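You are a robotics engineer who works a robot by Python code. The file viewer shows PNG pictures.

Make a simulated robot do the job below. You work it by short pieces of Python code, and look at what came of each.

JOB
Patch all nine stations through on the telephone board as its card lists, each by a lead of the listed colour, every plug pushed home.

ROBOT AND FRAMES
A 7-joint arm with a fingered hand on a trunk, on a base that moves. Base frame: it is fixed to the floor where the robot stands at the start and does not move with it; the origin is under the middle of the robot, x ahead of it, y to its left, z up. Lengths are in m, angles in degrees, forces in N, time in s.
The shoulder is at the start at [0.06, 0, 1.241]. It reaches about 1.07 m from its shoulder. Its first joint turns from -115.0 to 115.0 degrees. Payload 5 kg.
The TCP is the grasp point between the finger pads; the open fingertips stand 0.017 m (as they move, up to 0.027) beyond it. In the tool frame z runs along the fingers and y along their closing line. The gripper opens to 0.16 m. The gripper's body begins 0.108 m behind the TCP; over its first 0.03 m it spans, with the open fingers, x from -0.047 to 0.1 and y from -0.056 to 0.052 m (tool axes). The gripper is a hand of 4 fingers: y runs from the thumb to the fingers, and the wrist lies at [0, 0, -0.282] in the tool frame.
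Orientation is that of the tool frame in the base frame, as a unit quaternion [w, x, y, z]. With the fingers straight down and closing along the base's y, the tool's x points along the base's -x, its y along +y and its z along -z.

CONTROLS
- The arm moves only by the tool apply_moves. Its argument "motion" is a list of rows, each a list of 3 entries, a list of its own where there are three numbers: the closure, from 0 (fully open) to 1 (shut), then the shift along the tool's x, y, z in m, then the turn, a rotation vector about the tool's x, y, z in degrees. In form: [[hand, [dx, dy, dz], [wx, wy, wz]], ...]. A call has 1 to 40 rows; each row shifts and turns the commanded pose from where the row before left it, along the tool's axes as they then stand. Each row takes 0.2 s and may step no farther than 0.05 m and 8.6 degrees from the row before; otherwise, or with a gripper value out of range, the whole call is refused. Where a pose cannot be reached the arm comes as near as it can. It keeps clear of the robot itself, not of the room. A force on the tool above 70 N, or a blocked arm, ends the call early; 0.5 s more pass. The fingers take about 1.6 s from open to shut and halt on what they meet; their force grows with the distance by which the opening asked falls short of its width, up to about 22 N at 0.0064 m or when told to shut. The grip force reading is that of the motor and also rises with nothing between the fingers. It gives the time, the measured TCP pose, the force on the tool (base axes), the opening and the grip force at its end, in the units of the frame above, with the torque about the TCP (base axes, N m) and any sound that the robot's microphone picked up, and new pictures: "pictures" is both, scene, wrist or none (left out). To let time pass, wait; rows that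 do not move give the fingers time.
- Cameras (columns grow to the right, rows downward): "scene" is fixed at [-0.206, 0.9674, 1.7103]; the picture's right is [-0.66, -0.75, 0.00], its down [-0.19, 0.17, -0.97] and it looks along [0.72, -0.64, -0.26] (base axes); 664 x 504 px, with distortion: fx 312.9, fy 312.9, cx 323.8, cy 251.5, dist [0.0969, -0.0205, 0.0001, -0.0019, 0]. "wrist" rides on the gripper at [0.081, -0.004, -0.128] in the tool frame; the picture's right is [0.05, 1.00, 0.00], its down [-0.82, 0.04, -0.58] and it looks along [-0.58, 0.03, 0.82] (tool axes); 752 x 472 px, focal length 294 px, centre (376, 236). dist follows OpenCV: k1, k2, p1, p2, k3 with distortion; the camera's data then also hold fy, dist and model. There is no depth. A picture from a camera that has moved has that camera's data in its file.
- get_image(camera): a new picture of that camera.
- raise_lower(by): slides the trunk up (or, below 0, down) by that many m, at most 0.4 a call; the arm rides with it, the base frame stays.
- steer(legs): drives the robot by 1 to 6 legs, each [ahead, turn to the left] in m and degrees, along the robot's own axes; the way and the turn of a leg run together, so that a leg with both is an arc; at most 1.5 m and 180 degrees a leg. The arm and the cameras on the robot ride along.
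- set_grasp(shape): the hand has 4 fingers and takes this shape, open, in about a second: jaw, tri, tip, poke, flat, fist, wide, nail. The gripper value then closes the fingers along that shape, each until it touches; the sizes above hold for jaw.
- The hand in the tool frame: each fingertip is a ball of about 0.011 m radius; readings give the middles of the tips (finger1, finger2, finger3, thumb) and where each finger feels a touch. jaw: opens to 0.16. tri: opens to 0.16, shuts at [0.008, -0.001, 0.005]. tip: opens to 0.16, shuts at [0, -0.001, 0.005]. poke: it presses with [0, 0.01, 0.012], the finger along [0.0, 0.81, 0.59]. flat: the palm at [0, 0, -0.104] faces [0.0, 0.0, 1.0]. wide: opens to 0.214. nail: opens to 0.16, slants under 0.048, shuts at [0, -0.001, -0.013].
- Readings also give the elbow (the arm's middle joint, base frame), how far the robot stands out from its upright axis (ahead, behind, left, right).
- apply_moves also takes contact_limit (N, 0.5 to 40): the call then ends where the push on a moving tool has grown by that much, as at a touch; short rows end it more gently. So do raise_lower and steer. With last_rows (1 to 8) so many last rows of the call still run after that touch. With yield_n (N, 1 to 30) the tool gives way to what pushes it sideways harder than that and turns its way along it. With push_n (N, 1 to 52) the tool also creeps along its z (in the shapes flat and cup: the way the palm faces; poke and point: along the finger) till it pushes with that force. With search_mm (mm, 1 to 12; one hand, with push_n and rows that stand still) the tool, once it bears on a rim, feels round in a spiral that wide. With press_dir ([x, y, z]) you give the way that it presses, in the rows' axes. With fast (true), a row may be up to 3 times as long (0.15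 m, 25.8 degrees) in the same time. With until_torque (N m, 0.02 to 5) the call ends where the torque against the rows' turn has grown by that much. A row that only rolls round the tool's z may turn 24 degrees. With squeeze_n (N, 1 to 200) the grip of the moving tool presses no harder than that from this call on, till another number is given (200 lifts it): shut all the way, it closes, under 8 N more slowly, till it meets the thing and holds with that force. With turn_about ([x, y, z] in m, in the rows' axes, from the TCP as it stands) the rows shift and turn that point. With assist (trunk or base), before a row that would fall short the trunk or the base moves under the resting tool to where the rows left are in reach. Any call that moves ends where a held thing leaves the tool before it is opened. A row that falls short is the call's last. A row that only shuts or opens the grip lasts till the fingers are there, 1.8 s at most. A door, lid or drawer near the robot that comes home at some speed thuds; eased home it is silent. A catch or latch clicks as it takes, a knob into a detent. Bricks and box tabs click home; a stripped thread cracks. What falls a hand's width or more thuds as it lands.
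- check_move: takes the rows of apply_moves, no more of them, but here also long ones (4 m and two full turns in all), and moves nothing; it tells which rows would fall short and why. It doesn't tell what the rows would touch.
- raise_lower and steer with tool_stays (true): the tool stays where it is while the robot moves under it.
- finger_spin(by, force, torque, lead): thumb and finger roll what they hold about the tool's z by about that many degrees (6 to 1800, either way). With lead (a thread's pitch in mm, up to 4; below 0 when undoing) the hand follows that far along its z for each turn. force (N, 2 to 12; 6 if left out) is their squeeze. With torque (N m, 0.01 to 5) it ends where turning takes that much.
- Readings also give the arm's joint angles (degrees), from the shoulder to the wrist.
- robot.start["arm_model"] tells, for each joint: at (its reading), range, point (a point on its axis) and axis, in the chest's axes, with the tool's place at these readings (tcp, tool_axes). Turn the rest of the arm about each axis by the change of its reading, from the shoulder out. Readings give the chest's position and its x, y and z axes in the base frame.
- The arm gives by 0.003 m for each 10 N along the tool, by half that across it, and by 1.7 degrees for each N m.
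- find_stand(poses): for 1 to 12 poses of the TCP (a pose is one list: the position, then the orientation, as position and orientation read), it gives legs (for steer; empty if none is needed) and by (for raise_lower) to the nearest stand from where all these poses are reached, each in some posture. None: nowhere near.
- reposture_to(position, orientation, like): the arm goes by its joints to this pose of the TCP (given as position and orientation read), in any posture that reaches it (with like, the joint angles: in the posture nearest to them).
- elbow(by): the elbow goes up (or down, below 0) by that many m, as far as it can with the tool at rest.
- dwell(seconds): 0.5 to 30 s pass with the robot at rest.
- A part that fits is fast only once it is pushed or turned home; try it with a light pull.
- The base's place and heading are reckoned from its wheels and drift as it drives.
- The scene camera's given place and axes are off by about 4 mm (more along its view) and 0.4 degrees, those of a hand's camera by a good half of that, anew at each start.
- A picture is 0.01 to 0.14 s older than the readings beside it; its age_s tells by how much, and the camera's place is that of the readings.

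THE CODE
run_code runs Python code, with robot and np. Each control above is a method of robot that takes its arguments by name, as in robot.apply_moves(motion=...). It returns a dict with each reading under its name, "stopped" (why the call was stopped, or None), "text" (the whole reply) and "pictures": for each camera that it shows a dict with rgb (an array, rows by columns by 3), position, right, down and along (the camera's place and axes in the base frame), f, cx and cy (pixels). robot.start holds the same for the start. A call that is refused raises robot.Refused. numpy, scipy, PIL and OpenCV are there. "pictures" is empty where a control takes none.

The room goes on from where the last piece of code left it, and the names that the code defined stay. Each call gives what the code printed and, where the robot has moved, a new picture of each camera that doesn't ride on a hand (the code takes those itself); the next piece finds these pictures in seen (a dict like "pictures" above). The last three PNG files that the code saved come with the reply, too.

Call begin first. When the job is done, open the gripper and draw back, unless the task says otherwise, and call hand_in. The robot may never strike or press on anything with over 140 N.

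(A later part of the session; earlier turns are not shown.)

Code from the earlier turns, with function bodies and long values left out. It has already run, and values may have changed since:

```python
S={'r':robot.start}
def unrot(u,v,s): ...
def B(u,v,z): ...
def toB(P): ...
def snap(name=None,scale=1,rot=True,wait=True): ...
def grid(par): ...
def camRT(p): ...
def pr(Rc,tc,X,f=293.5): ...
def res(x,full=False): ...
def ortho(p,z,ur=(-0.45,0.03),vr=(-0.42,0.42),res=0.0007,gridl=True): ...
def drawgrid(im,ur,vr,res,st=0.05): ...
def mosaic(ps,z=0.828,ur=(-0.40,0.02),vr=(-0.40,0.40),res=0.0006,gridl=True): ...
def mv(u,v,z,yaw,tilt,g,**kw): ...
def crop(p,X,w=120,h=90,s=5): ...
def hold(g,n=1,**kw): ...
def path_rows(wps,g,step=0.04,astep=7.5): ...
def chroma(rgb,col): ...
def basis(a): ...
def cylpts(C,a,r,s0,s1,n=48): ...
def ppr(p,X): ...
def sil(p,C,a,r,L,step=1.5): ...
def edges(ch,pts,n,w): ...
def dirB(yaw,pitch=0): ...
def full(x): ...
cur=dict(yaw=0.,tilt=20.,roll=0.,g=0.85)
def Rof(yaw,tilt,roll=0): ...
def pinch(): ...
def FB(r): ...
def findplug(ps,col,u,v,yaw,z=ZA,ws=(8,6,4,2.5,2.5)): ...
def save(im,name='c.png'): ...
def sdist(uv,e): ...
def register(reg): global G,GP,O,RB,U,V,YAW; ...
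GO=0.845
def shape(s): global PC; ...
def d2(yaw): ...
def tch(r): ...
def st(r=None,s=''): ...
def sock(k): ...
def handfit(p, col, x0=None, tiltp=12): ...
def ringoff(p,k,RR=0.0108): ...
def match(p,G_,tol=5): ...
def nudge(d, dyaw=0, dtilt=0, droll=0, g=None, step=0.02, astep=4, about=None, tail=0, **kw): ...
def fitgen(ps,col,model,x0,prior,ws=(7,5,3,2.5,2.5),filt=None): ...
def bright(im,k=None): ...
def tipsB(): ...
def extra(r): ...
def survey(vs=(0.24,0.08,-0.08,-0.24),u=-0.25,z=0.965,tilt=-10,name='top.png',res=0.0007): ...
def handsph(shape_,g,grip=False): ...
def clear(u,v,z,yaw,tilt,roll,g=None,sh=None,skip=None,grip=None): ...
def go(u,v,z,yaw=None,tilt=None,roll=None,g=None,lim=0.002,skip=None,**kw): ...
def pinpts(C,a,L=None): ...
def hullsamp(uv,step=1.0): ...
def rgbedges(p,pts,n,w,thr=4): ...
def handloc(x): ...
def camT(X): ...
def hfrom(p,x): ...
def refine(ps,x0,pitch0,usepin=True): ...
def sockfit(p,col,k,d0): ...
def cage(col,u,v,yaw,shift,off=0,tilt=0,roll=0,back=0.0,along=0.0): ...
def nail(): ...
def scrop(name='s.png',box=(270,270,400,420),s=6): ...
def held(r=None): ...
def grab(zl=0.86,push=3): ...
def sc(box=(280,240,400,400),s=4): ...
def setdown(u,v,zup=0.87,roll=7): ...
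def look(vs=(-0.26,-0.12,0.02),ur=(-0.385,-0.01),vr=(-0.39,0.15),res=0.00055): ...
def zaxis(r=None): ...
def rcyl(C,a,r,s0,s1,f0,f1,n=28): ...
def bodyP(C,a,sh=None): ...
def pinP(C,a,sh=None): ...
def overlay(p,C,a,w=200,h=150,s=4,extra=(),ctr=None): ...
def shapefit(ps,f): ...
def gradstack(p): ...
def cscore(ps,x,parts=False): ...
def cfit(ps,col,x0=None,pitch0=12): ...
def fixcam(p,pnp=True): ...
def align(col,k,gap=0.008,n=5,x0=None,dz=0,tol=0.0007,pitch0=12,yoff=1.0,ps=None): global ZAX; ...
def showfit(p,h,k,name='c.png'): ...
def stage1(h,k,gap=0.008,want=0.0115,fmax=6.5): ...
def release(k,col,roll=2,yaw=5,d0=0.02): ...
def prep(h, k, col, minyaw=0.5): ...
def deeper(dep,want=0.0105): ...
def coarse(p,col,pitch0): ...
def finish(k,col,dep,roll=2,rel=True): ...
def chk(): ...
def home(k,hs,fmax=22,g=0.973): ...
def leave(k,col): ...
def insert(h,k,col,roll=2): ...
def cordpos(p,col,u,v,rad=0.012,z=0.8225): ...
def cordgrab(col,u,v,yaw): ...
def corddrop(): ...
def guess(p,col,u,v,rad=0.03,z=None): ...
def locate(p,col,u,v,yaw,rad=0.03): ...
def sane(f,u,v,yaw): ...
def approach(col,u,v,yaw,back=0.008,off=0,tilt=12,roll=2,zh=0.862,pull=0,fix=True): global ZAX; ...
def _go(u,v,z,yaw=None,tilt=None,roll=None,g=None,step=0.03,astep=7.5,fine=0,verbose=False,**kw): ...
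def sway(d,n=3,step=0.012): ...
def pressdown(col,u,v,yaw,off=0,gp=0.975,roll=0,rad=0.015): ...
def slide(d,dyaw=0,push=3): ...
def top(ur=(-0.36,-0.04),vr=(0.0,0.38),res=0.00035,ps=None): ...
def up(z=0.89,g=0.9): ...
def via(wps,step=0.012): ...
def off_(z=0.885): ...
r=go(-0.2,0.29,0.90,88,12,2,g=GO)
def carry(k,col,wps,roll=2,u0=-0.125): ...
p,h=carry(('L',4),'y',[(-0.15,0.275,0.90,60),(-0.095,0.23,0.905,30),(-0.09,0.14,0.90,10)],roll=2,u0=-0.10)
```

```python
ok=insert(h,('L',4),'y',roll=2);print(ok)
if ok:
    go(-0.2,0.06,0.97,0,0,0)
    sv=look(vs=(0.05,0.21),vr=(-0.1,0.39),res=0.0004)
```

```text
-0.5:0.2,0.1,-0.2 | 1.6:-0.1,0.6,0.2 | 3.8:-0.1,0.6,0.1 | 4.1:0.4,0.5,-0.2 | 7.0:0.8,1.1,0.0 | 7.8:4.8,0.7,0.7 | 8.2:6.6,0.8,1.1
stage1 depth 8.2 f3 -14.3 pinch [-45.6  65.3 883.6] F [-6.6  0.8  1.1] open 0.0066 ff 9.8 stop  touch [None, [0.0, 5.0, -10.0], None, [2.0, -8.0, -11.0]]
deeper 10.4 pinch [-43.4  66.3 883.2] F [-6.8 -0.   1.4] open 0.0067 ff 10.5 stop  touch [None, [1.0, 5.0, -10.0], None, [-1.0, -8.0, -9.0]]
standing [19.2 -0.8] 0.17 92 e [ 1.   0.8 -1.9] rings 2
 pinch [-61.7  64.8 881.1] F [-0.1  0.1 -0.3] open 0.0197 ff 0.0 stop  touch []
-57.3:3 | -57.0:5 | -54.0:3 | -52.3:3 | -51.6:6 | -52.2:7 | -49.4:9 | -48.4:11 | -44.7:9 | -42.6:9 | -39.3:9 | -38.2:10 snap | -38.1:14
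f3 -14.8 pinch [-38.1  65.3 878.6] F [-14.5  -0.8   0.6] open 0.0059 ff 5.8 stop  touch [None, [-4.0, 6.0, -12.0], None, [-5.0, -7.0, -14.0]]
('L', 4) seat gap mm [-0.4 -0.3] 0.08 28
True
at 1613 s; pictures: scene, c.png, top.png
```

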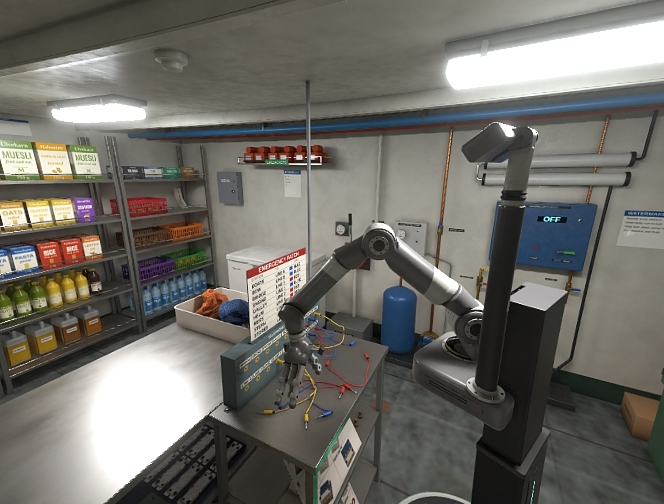

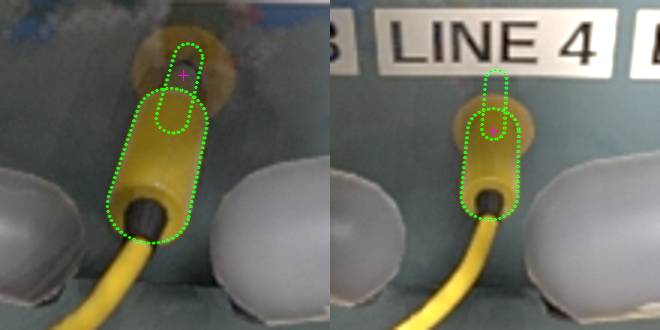

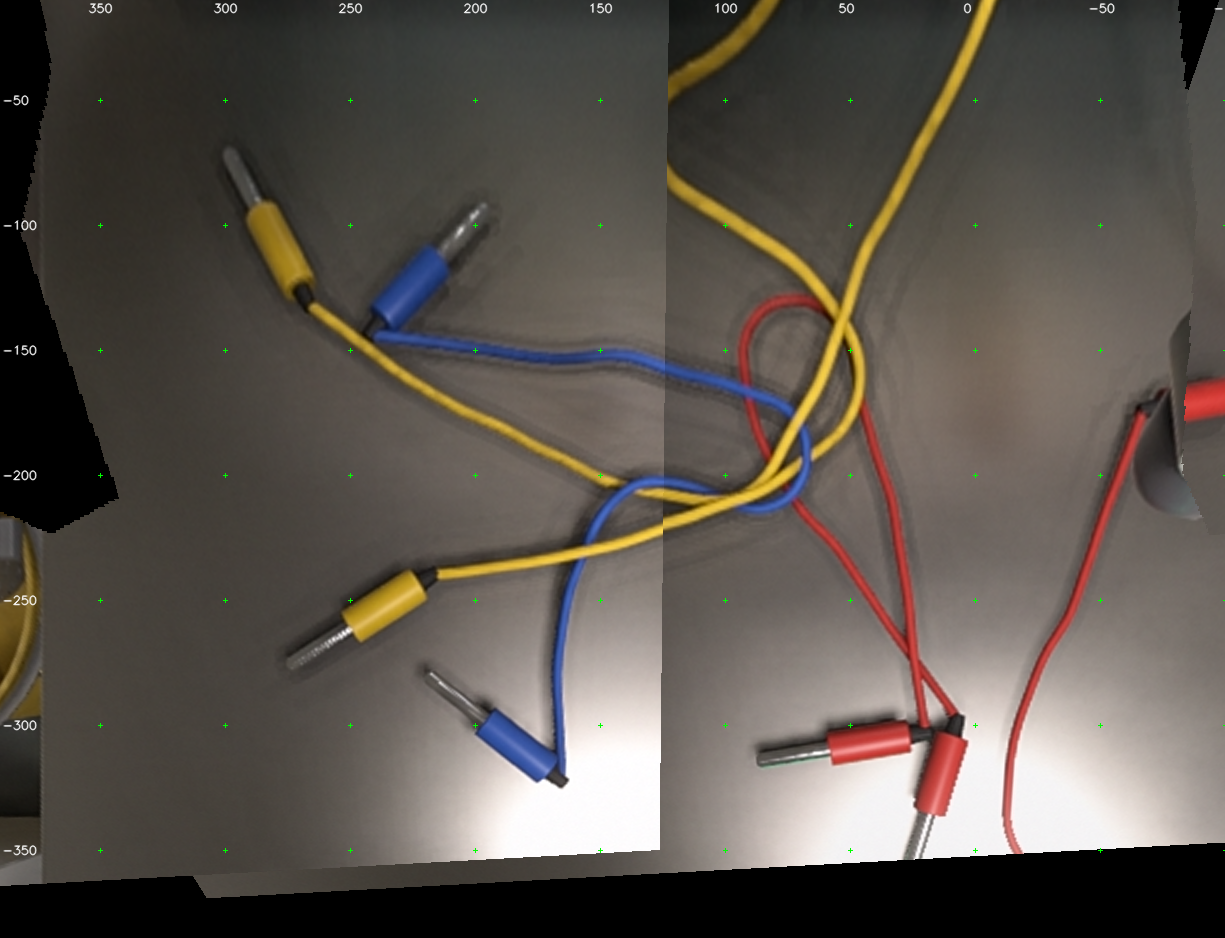

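```python
def off_(z=0.885):
    hold(0.89,3);cur['g']=0.89
    u,v,_=pinch();r=go(u,v,z,step=0.012)
    if r['stopped']: go(u,v,z,step=0.012)
f=pressdown('y',-0.252,0.237,123,off=-180,roll=8);hold(0.975,3,push_n=3)
slide(np.array([-0.225,0.262])-f[:2],dyaw=-30)
slide((0.02,0.008),dyaw=-25);off_()
go(-0.2,0.24,0.93,0,0,0,g=0.2)
p=top(ur=(-0.35,-0.05),vr=(0.02,0.38),res=0.00035)
```

```text
seen [ -0.2539   0.2369 122.6118   0.2049 128.    ]
aerr 0.3 pinch [-251.6  236.9  840.5] F [-0.4 -0.7  2.1] open 0.0041 ff 0.0 stop stopped in row 8: the force on the tool changed by as much a touch [None, None, None, [0.0, -6.0, 12.0]]
on plug pinch [-251.6  236.9  840.5] F [-0.4 -0.7  2.1] open 0.0041 ff 0.0 stop stopped in row 8: the force on the tool changed by as much a touch [None, None, None, [0.0, -6.0, 12.0]]
slid pinch [-223.6  261.7  836.8] F [ 0.9 -0.2  0.9] open 0.0038 ff 0.0 stop  touch [None, [1.0, 5.0, 12.0], None, [-0.0, -6.0, 12.0]]
slid pinch [-202.2  268.4  838.9] F [-1.4 -1.2  3.4] open 0.0043 ff 0.0 stop  touch [None, [-1.0, 5.0, 11.0], None, [1.0, -7.0, 12.0]]
at 1637 s; pictures: scene, top.png
```

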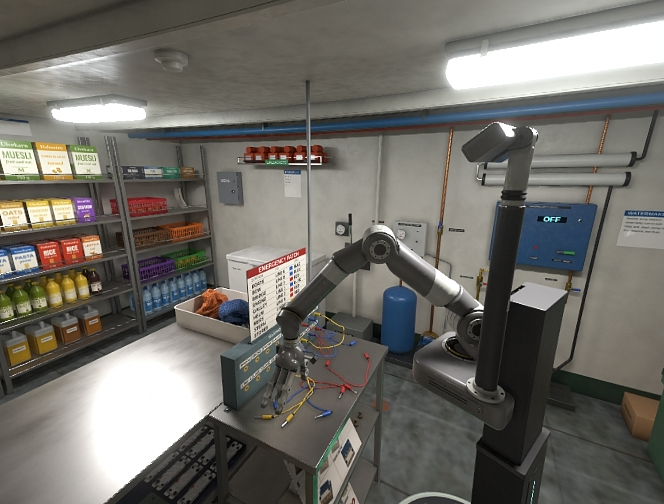

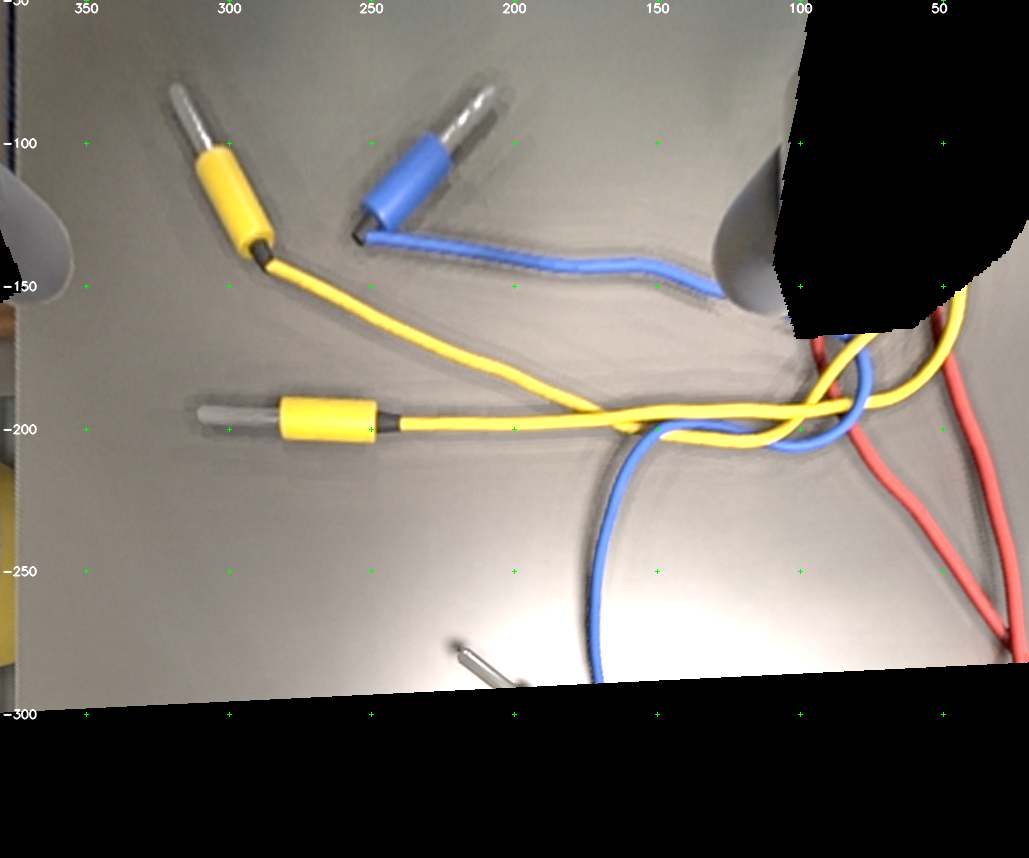

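```python
nail()
r=go(-0.2,0.26,0.90,87,12,2,g=GO);print(np.round(r['joint angles']))
f=approach('y',-0.197,0.265,87,back=0.009)
print(np.round(S['r']['joint angles']))
grab(0.865,push=4);hold(1.0,2,squeeze_n=10)
via([(-0.2,0.22,0.92,65),(-0.21,0.12,0.965,35),(-0.18,0.02,0.975,12)])
p=snap('w.png',1.2)
```

```text
[ -21.   52.   24.   96.  -22.   38. -161.]
seen [ -0.1981   0.2629  87.2327   0.1987 121.    ]
between tips [10.4  0.5 -7.5  0.4 12.7] [0.38 0.41 0.27 0.57 0.65]
[ -20.   60.   25.   93.  -28.   33. -156.]
shut pinch [-196.6  254.7  830.8] F [-0.7 -0.6  5.6] open 0.007 ff 5.1 stop  touch [[32.0, 120.0, -2.0], [0.0, 4.0, -9.0], None, [2.0, -10.0, -10.0]]
lift pinch [-196.3  253.5  865.8] F [-0.2  0.3  0.1] open 0.0068 ff 4.8 stop  touch [None, [0.0, 5.0, -9.0], None, [1.0, -8.0, -11.0]]
at 1669 s; pictures: scene, c.png, w.png
```

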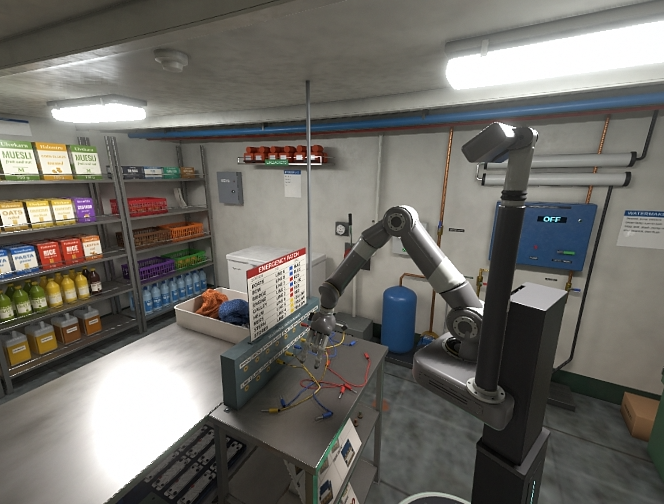

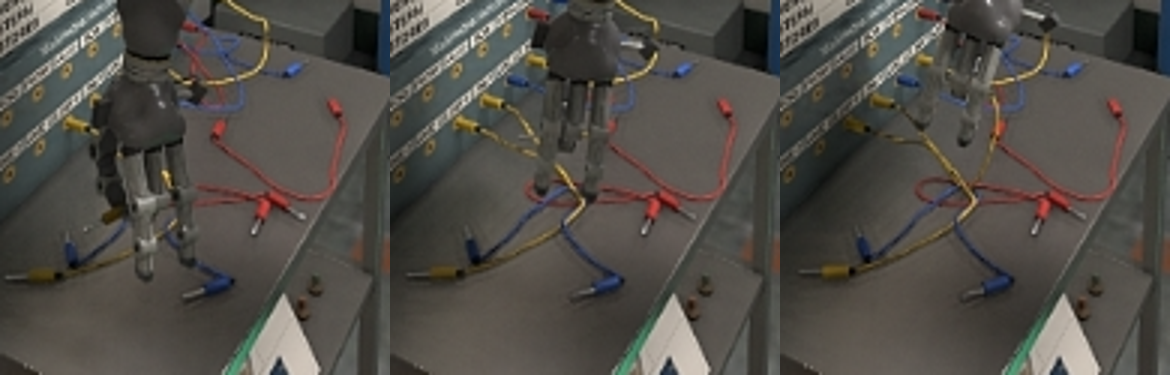

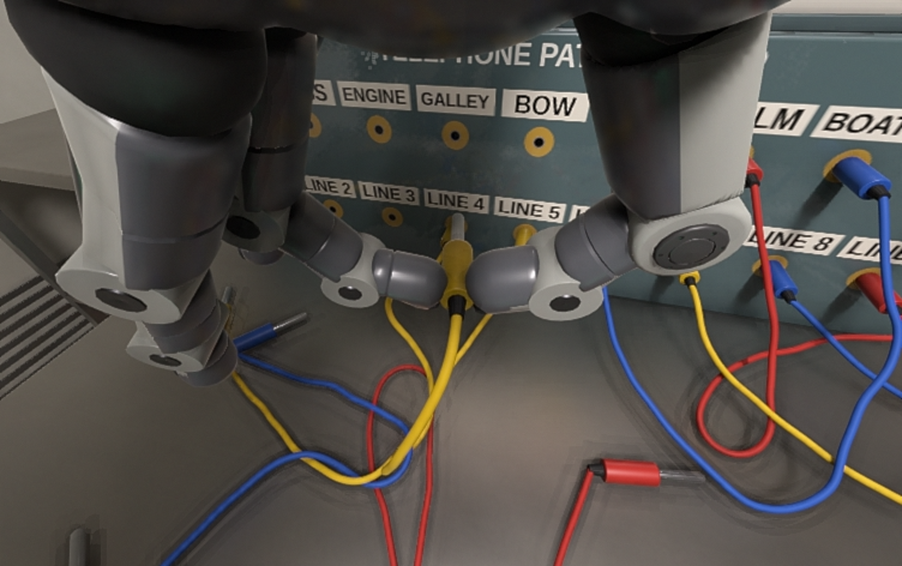

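```python
p,h=carry(('T',6),'y',[],roll=2,u0=-0.115)
save(sc((255,320,385,445),6),'d.png')
```

```text
pinch [-78.4 -66.2 971.9] F [ 0.8  0.9 -0.7] open 0.0057 ff 10.4 stop  touch [None, [0.0, 4.0, -9.0], None, [1.0, -9.0, -10.0]]
fit [10.3 -2.6 -7.2  1.  12.1] [0.56 0.61 0.51 0.49 0.42] rings 9 err [14.1 -0.5 -1.2] yaw 1.0 pitch -0.5
fit [10.3 -2.7 -7.3  1.2 12.3] [0.58 0.59 0.52 0.5  0.43] rings 4 err [ 0.7 -0.  -0.2] yaw 0.2 pitch -0.7
 pinch [-66.  -65.6 971.4] F [-0.1  0.  -0.4] open 0.0057 ff 10.2 stop  touch [None, [-0.0, 4.0, -8.0], None, [0.0, -9.0, -11.0]]
at 1679 s; pictures: scene, w.png, c.png, d.png
```

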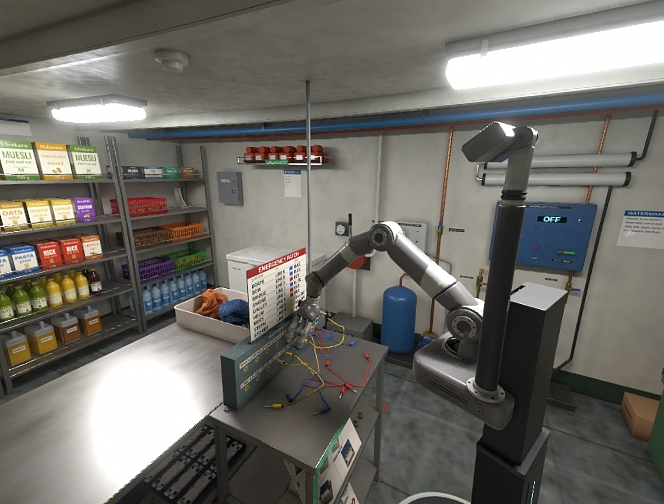

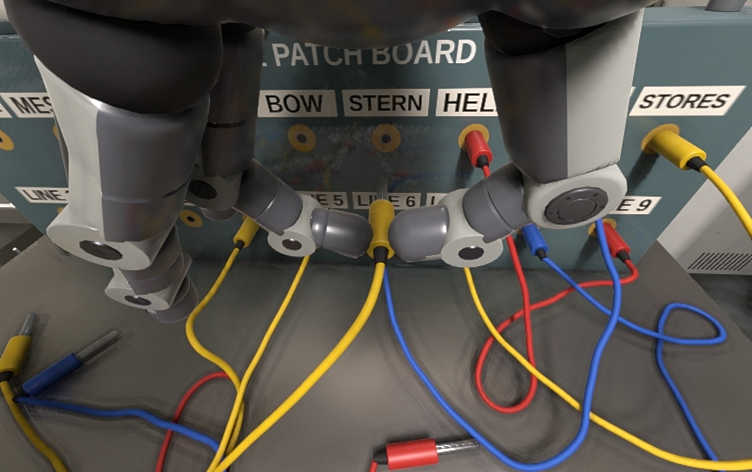

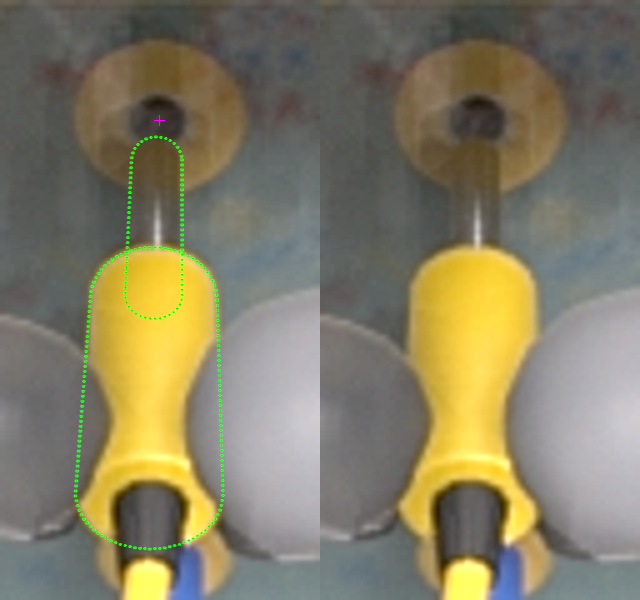

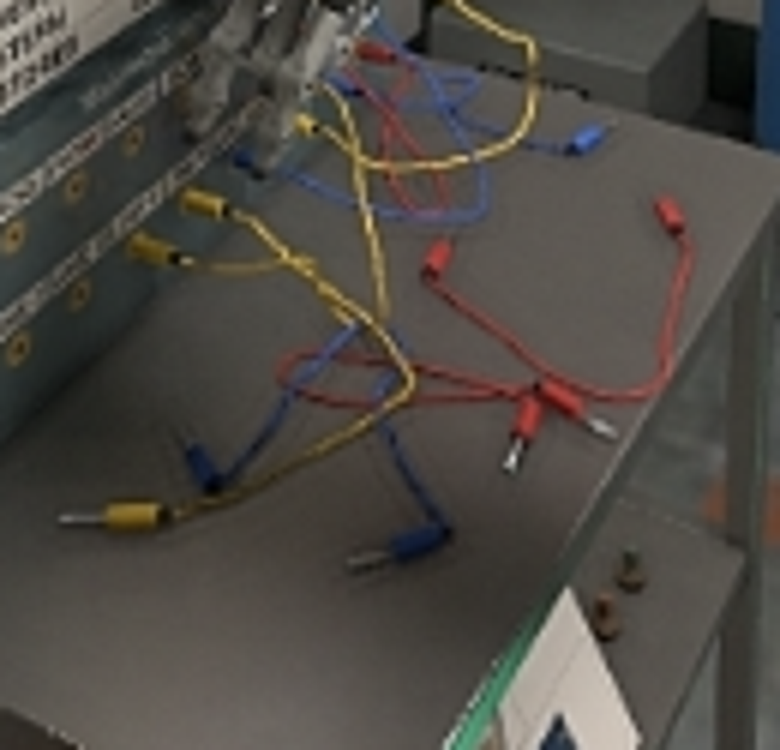

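```python
ok=insert(h,('T',6),'y',roll=2);print(ok)
if ok:
    go(-0.2,-0.06,1.0,0,0,0)
    def look(vs=(-0.24,-0.08,0.08,0.24),ur=(-0.385,-0.01),vr=(-0.39,0.39),res=0.00065,z=0.965,u=-0.245):
        sv=survey(vs=vs,z=z,u=u)
        save(mosaic(sv,z=0.826,ur=ur,vr=vr,res=res),'top.png');return sv
    sv=look(vs=(-0.24,-0.08,0.06,0.22),res=0.00055)
```

```text
err [ 0.8 -0.4  0. ]
0.9:0.1,0.2,-0.4 | 1.8:0.3,0.1,-0.5 | 5.4:0.1,0.0,-0.4 | 6.5:0.1,-0.0,-0.4 | 8.6:0.6,0.6,-0.2 | 10.8:3.3,0.3,-0.0 | 11.8:4.5,0.2,0.5
stage1 depth 11.8 f3 -13.2 pinch [-45.4 -66.1 969.9] F [-4.5  0.2  0.5] open 0.0057 ff 10.2 stop  touch [None, [0.0, 4.0, -9.0], None, [1.0, -8.0, -10.0]]
standing [18.7  0.3] 0.19 92 e [-0.6  1.2 -0.7] rings 8
 pinch [-59.3 -69.9 963.6] F [-0.1 -0.2 -0.3] open 0.0189 ff 0.0 stop  touch []
-57.0:4 | -58.1:6 | -52.8:5 | -52.9:6 | -52.3:6 | -50.6:8 | -49.0:9 | -48.3:11 | -45.8:14 | -43.8:10 | -41.9:12 | -37.6:10 snap | -38.2:11 | -37.9:14
f3 -19.1 pinch [-37.9 -67.8 965.6] F [-14.3   1.    1. ] open 0.0052 ff 3.0 stop  touch [None, [-5.0, 8.0, -10.0], None, [-3.0, -6.0, -12.0]]
('T', 6) seat gap mm [-0.2  0.1] 0.08 42
True
at 1721 s; pictures: scene, c.png, top.png
```

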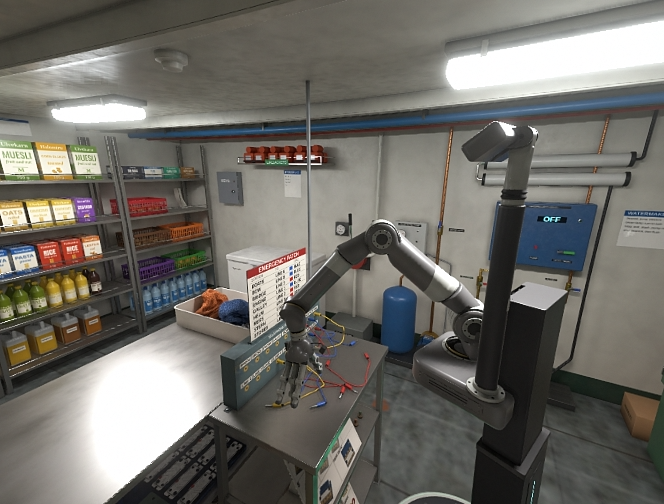

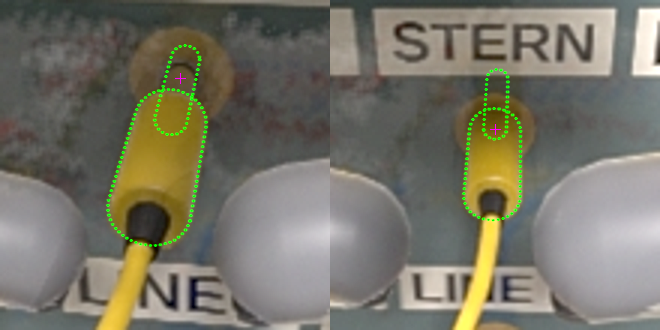

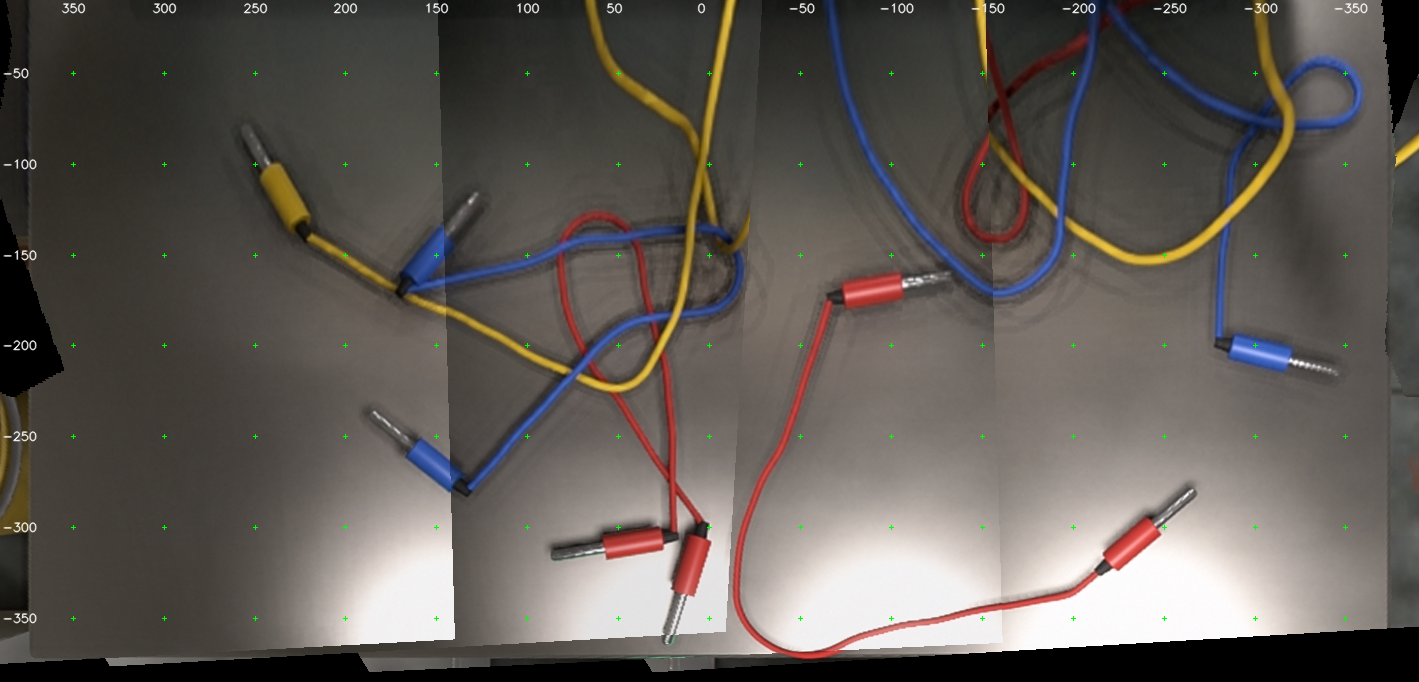

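```python
f=locate(sv[3],'b',-0.153,0.155,-40,0.02);print(f)
go(-0.18,0.17,0.93,-40,0,2,g=0.5)
f=pressdown('b',*f[:3],roll=7);hold(0.975,3,push_n=3)
slide(np.array([-0.115,0.150])-f[:2],dyaw=20)
slide((0.04,0.005),dyaw=25);off_()
go(-0.2,0.17,0.93,0,0,0,g=0.2)
p=top(ur=(-0.35,-0.03),vr=(-0.02,0.34),res=0.00035)
```

```text
(-0.15436541029577794, 0.15559634336889389, -39.263841576398235, 0.10558184325539344, 76.0)
seen [ -0.1543   0.1558 -39.4421   0.1799 115.    ]
aerr 0.4 pinch [-154.1  157.7  840. ] F [-0.7 -0.2  1.2] open 0.0046 ff 0.1 stop stopped in row 8: the force on the tool changed by as much a touch [None, None, None, [-0.0, -8.0, 13.0]]
on plug pinch [-154.1  157.7  840. ] F [-0.7 -0.2  1.2] open 0.0046 ff 0.1 stop stopped in row 8: the force on the tool changed by as much a touch [None, None, None, [-0.0, -8.0, 13.0]]
slid pinch [-114.2  151.4  839.5] F [-1.1 -0.1  3.2] open 0.0026 ff 0.1 stop  touch [None, [-0.0, 5.0, 13.0], None, [2.0, -6.0, 13.0]]
slid pinch [-73.  155.8 837.6] F [-0.6  0.6  2.4] open 0.0031 ff 0.1 stop  touch [None, [0.0, 5.0, 11.0], None, [-0.0, -6.0, 11.0]]
at 1744 s; pictures: scene, top.png
```

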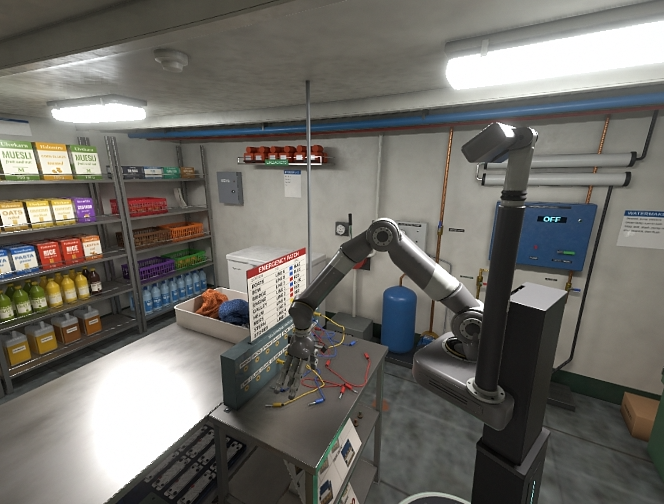

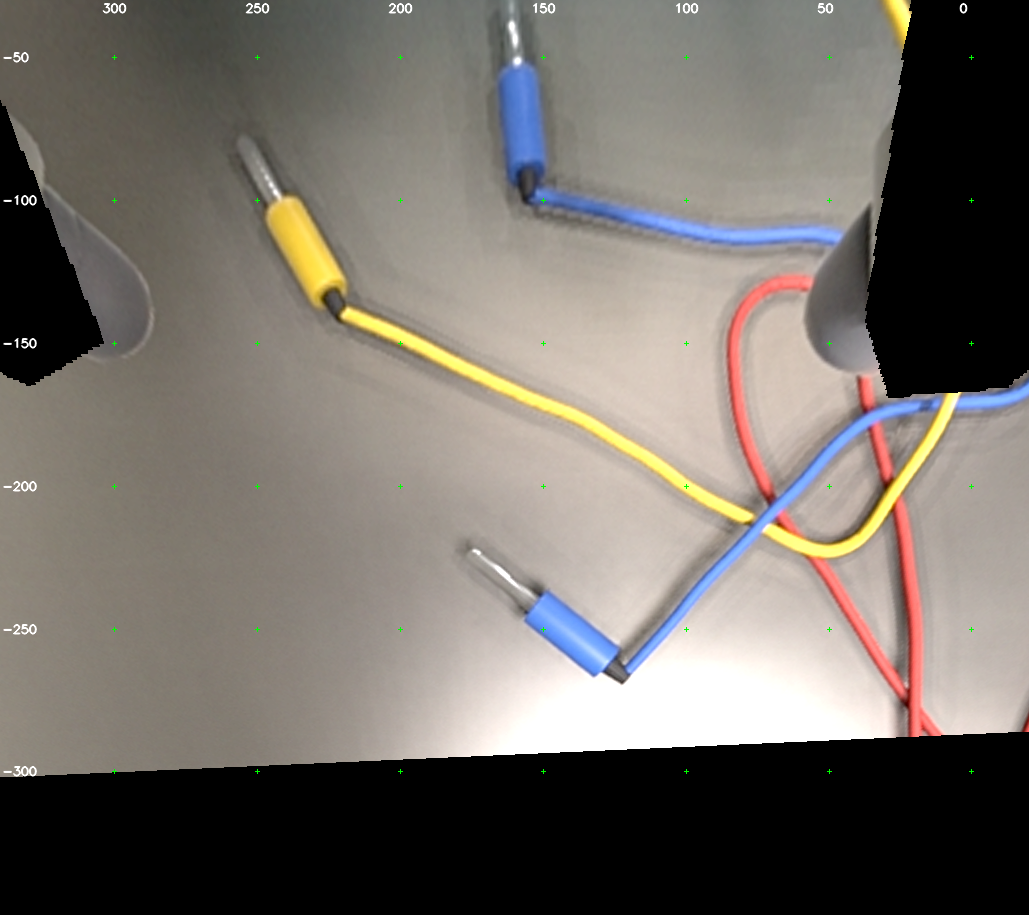

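```python
nail()
f=locate(p,'b',-0.252,0.14,50,0.02);print(f)
f=approach('b',*f[:3],back=0.0,tilt=0,roll=2)
grab(0.865,push=4);hold(1.0,2,squeeze_n=10)
via([(-0.22,0.16,0.895,55),(-0.16,0.16,0.89,60),(-0.138,0.155,0.865,62)])
setdown(-0.138,0.152)
go(-0.2,0.15,0.93,0,0,0,g=0.1)
p=top(ur=(-0.35,-0.03),vr=(-0.04,0.34),res=0.00035)
```

```text
(-0.25186113866194254, 0.14086876427571904, 51.29750332813932, 0.0902893080093285, 133.0)
seen [ -0.2528   0.1395  51.1465   0.1952 148.    ]
between tips [ 1.2 -0.5 -7.8  0.1  1.7] [0.43 0.36 0.38 0.68 0.72]
shut pinch [-253.2  141.   831.4] F [-0.6  1.8  7. ] open 0.0082 ff 5.0 stop  touch [[30.0, 112.0, 4.0], [0.0, 4.0, -9.0], [-30.0, 111.0, 5.0], [0.0, -12.0, -8.0]]
lift pinch [-252.4  139.2  862.1] F [-0.1 -1.4 -0.7] open 0.0081 ff 5.0 stop  touch [None, [0.0, 4.0, -9.0], None, [-0.0, -9.0, -10.0]]
set pinch [-136.2  151.2  834. ] F [ 0.6 -0.6  2.9] open 0.0069 ff 10.1 stop  touch [[30.0, 94.0, 13.0], [-0.0, 3.0, -10.0], [-30.0, 94.0, 13.0], [0.0, -9.0, -11.0]]
at 1776 s; pictures: scene, c.png, top.png
```

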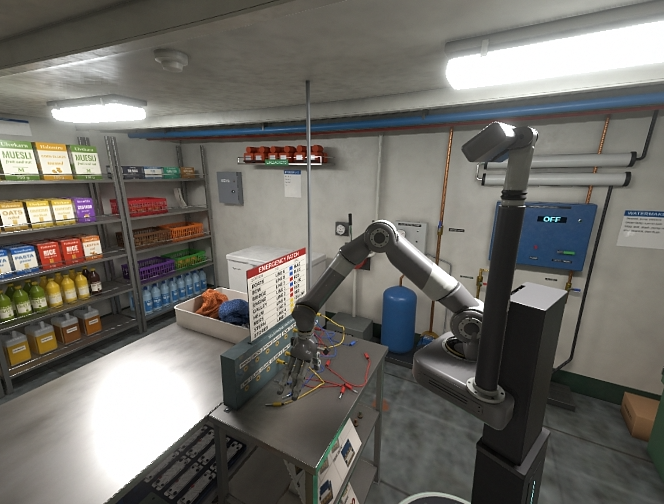

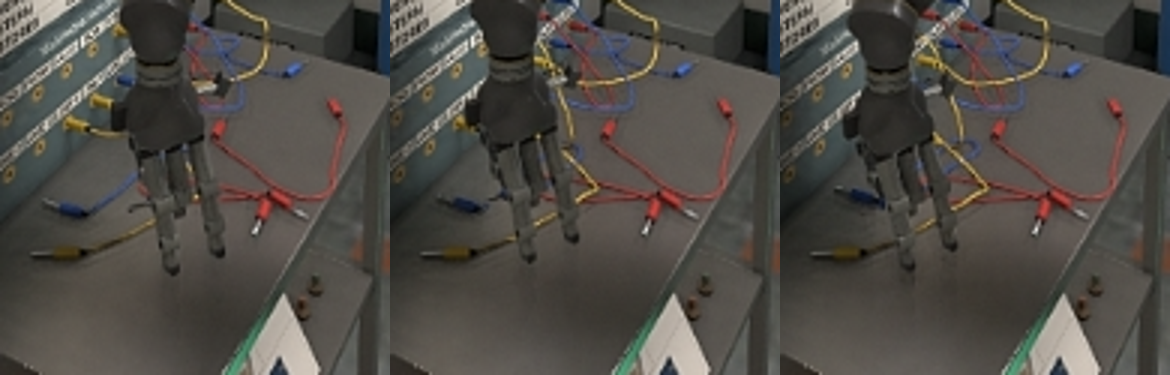

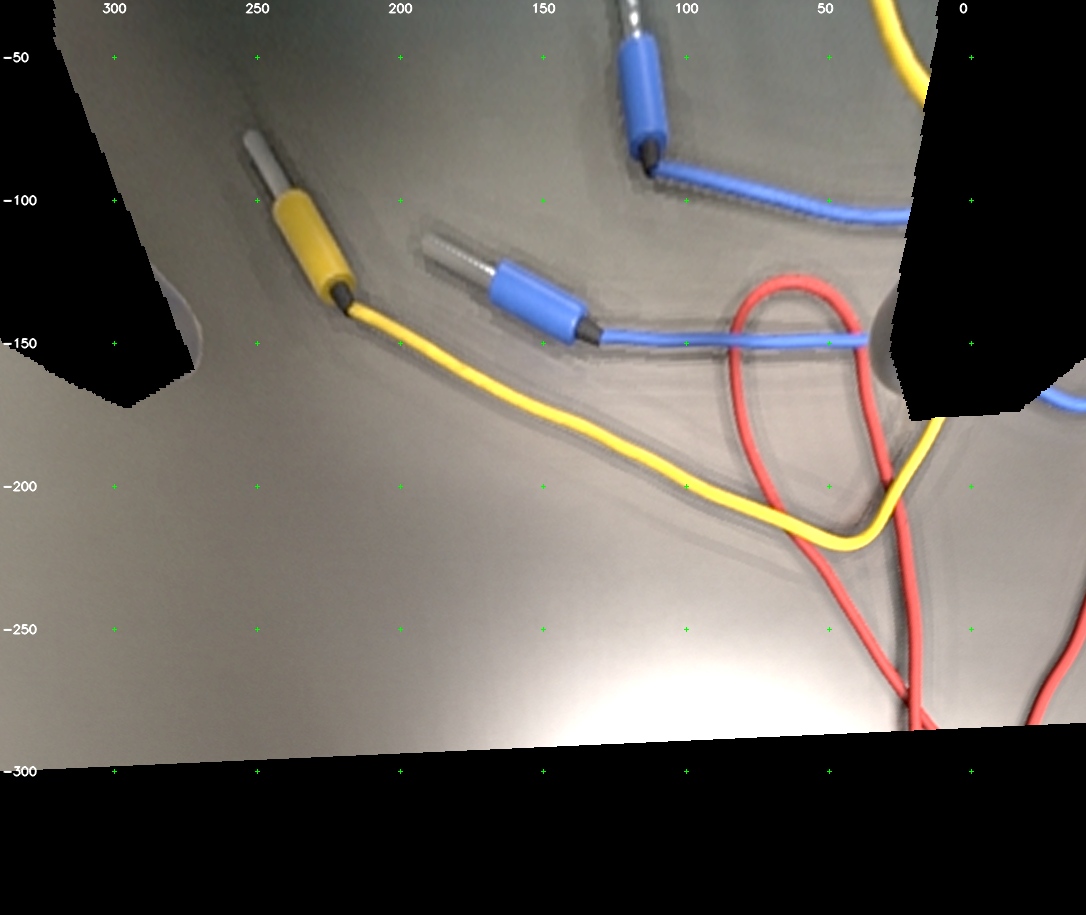

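```python
f=locate(p,'y',-0.115,0.23,30,0.02);print(f)
f=approach('y',*f[:3],back=-0.002,tilt=0,roll=2)
grab(0.865,push=4);hold(1.0,2,squeeze_n=10)
via([(-0.17,0.255,0.885,45),(-0.25,0.26,0.875,60),(-0.28,0.25,0.862,65)])
setdown(-0.285,0.247)
go(-0.2,0.1,0.94,0,0,0,g=0.1)
p=top(ur=(-0.35,-0.01),vr=(-0.1,0.34),res=0.0004);snap('w.png',1.5);
for tl in (0,12): print(clear(-0.064,0.116,0.829,5,tl,2,g=GO))
```

```text
(-0.11921549339829578, 0.22848060782497362, 29.32776638608308, 0.3016489164818763, 87.0)
seen [ -0.1189   0.2286  29.7776   0.1777 149.    ]
between tips [-2.1 -0.2 -8.8  0.5  2.3] [0.5  0.34 0.41 0.66 0.68]
shut pinch [-117.7  230.6  832.5] F [-0.5  1.2  2.2] open 0.0096 ff 5.4 stop  touch [[30.0, 113.0, 3.0], [-0.0, 6.0, -10.0], [-30.0, 114.0, 4.0], [-1.0, -11.0, -10.0]]
aerr 0.3 pinch [-117.6  229.9  859.5] F [-0.1  0.7 -0.4] open 0.0 ff 0.4 stop stopped in row 5: the held thing left the tool; the commande touch []
lift pinch [-117.6  229.9  859.5] F [-0.1  0.7 -0.4] open 0.0 ff 0.4 stop stopped in row 5: the held thing left the tool; the commande touch []
Traceback (most recent call last):
  File "code137", line 3, in <module>
    grab(0.865,push=4);hold(1.0,2,squeeze_n=10)
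    ~~~~^^^^^^^^^^^^^^
  File "code61", line 13, in grab
    if not held(r): raise RuntimeError('not held')
                    ^^^^^^^^^^^^^^^^^^^^^^^^^^^^^^
RuntimeError: not held
at 1787 s; pictures: scene
```

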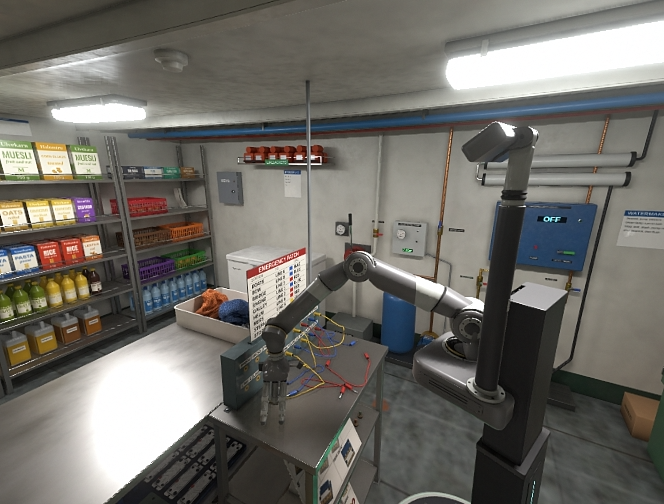

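```python
hold(GO,2,squeeze_n=200);cur['g']=GO
go(-0.12,0.23,0.875)
p=fixcam(snap('w.png',1.2));f=locate(p,'y',-0.119,0.229,30,0.03);print(f)
```

```text
(-0.10293374643929984, 0.21445439175895348, 44.061170813565134, 0.11617624170558827, 68.0)
at 1790 s; pictures: scene, w.png
```

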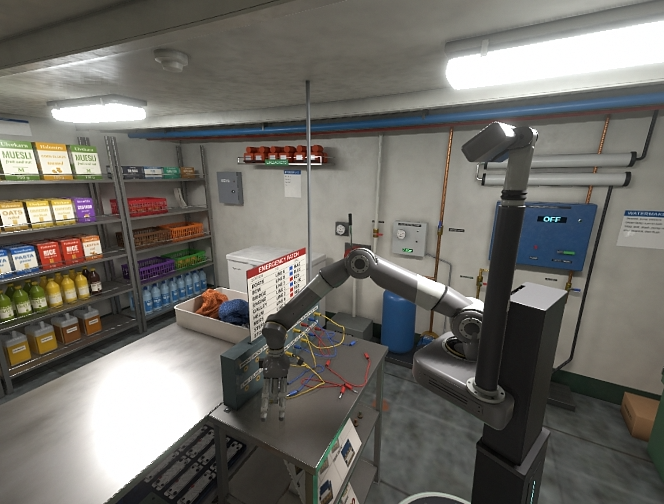

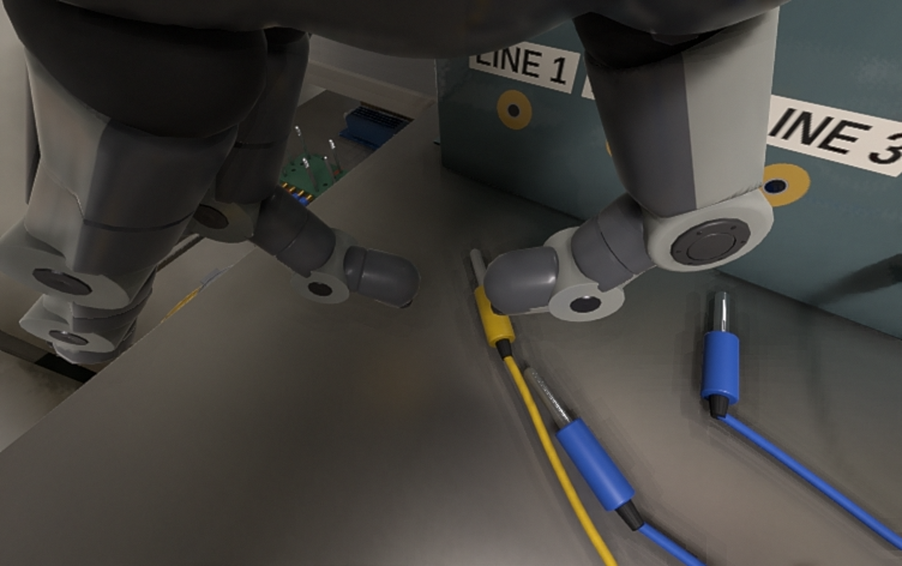

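```python
f=approach('y',*f[:3],back=0.002,tilt=12,roll=2)
grab(0.865,push=5);hold(1.0,2,squeeze_n=10)
via([(-0.17,0.255,0.885,52),(-0.25,0.26,0.875,60),(-0.28,0.25,0.862,65)])
setdown(-0.285,0.247)
go(-0.2,0.1,0.94,0,0,0,g=0.1)
p=top(ur=(-0.35,-0.01),vr=(-0.1,0.34),res=0.0004);snap('w.png',1.5);
for tl in (0,12): print(clear(-0.064,0.116,0.829,5,tl,2,g=GO))
```

```text
seen [ -0.0992   0.2178  43.3827   0.2561 121.    ]
between tips [ 4.8 -0.  -7.1  0.6 13.3] [0.43 0.36 0.35 0.69 0.69]
between tips [ 1.5  0.6 -7.1  0.7 13.6] [0.42 0.4  0.35 0.64 0.66]
shut pinch [-99.1 218.9 831.9] F [-1.7 -0.   5.4] open 0.0084 ff 4.9 stop  touch [[33.0, 118.0, -2.0], [0.0, 5.0, -11.0], None, [4.0, -10.0, -8.0]]
lift pinch [-97.5 218.3 863.1] F [-0.6  0.7 -0.1] open 0.0075 ff 5.3 stop  touch [None, [1.0, 5.0, -9.0], None, [1.0, -9.0, -12.0]]
set pinch [-284.   247.6  833.6] F [-0.7  0.2  0.2] open 0.0064 ff 10.3 stop  touch [None, [0.0, 4.0, -11.0], None, [1.0, -9.0, -10.0]]
{'board': np.float64(0.0098), 'bp': 5, 'table': np.float64(-0.0038), 'tp': 4, 'plug': np.float64(0.0005), 'pk': ('L', 4), 'pp': np.float64(4.0)}
{'board': np.float64(0.0317), 'bp': 5, 'table': np.float64(-0.0039), 'tp': 4, 'plug': np.float64(0.0123), 'pk': ('L', 4), 'pp': np.float64(4.0)}
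at 1823 s; pictures: scene, c.png, top.png, w.png
```

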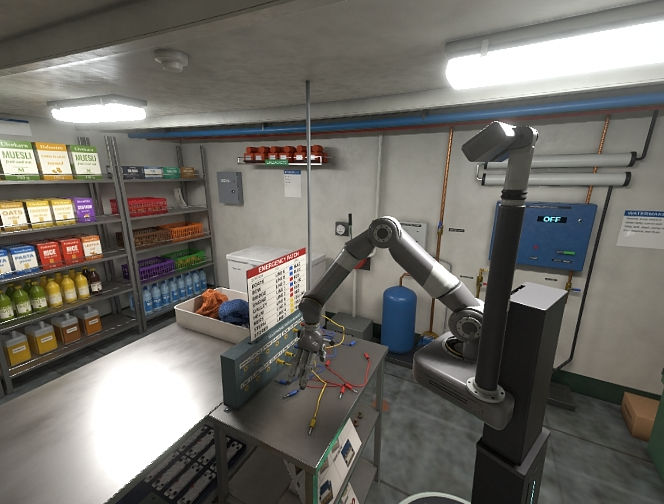

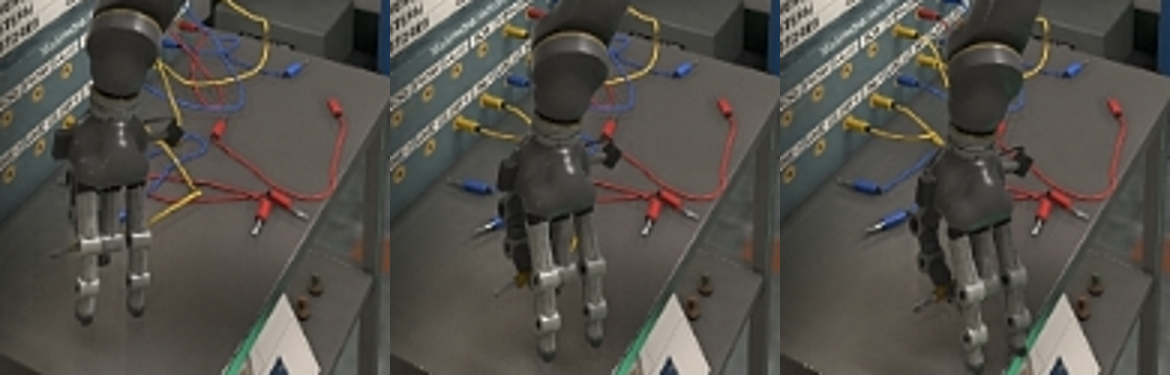

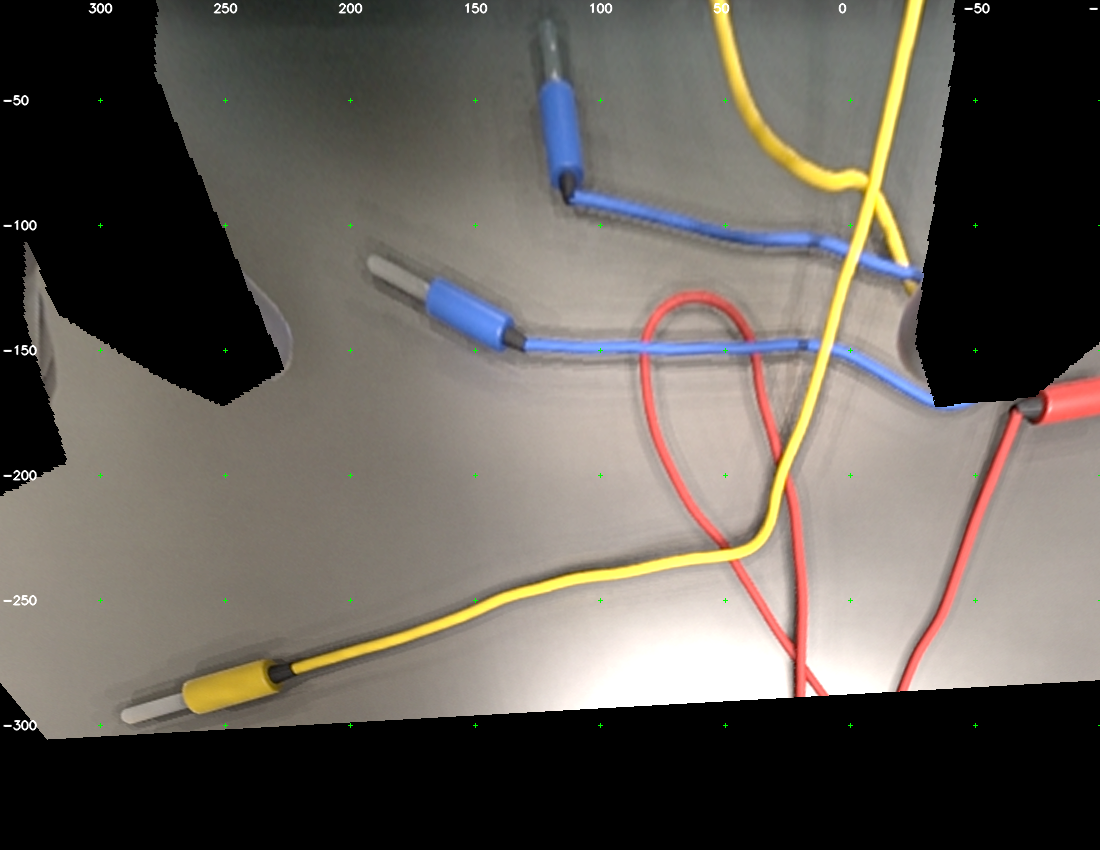

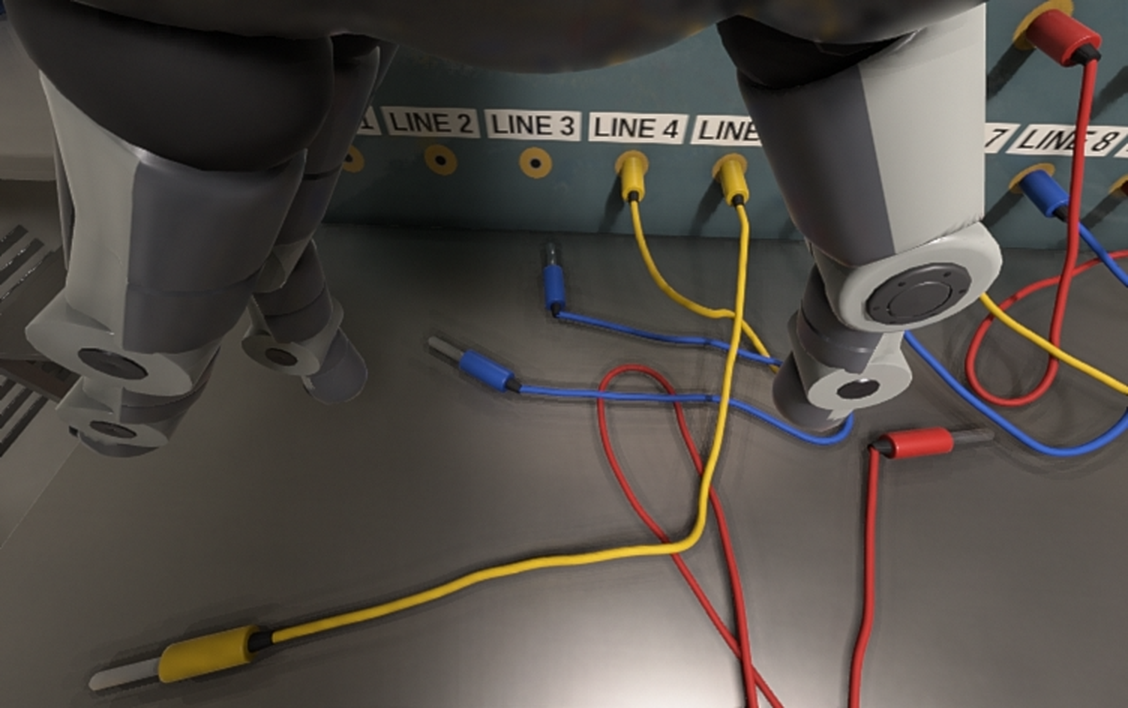

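```python
f=locate(p,'b',-0.064,0.116,5,0.02);print(f)
go(-0.11,0.13,0.89,5,12,2,g=GO)
f=approach('b',*f[:3],back=0.001,tilt=12,roll=2)
grab(0.855,push=5);hold(1.0,2,squeeze_n=10)
via([(-0.085,0.15,0.885,15),(-0.10,0.165,0.95,25),(-0.11,0.15,1.02,30),(-0.12,0.13,1.08,30)])
p=snap('w.png',1.5)
```

```text
(-0.06737283455231653, 0.11521373686069435, 7.423458412681981, 0.11448455844474466, 74.0)
seen [ -0.067    0.1152   7.2435   0.1495 140.    ]
between tips [ 2.  -1.4 -5.6  0.3 12.8] [0.49 0.34 0.43 0.65 0.64]
shut pinch [-68.6 114.7 832. ] F [-0.  -0.1  2.2] open 0.0098 ff 5.2 stop  touch [None, [2.0, 5.0, -8.0], None, [5.0, -10.0, -6.0]]
lift pinch [-67.9 114.2 852.6] F [-1.2  1.1 -0.8] open 0.0071 ff 4.7 stop  touch [None, [1.0, 4.0, -10.0], None, [2.0, -9.0, -9.0]]
at 1849 s; pictures: scene, c.png, w.png
```

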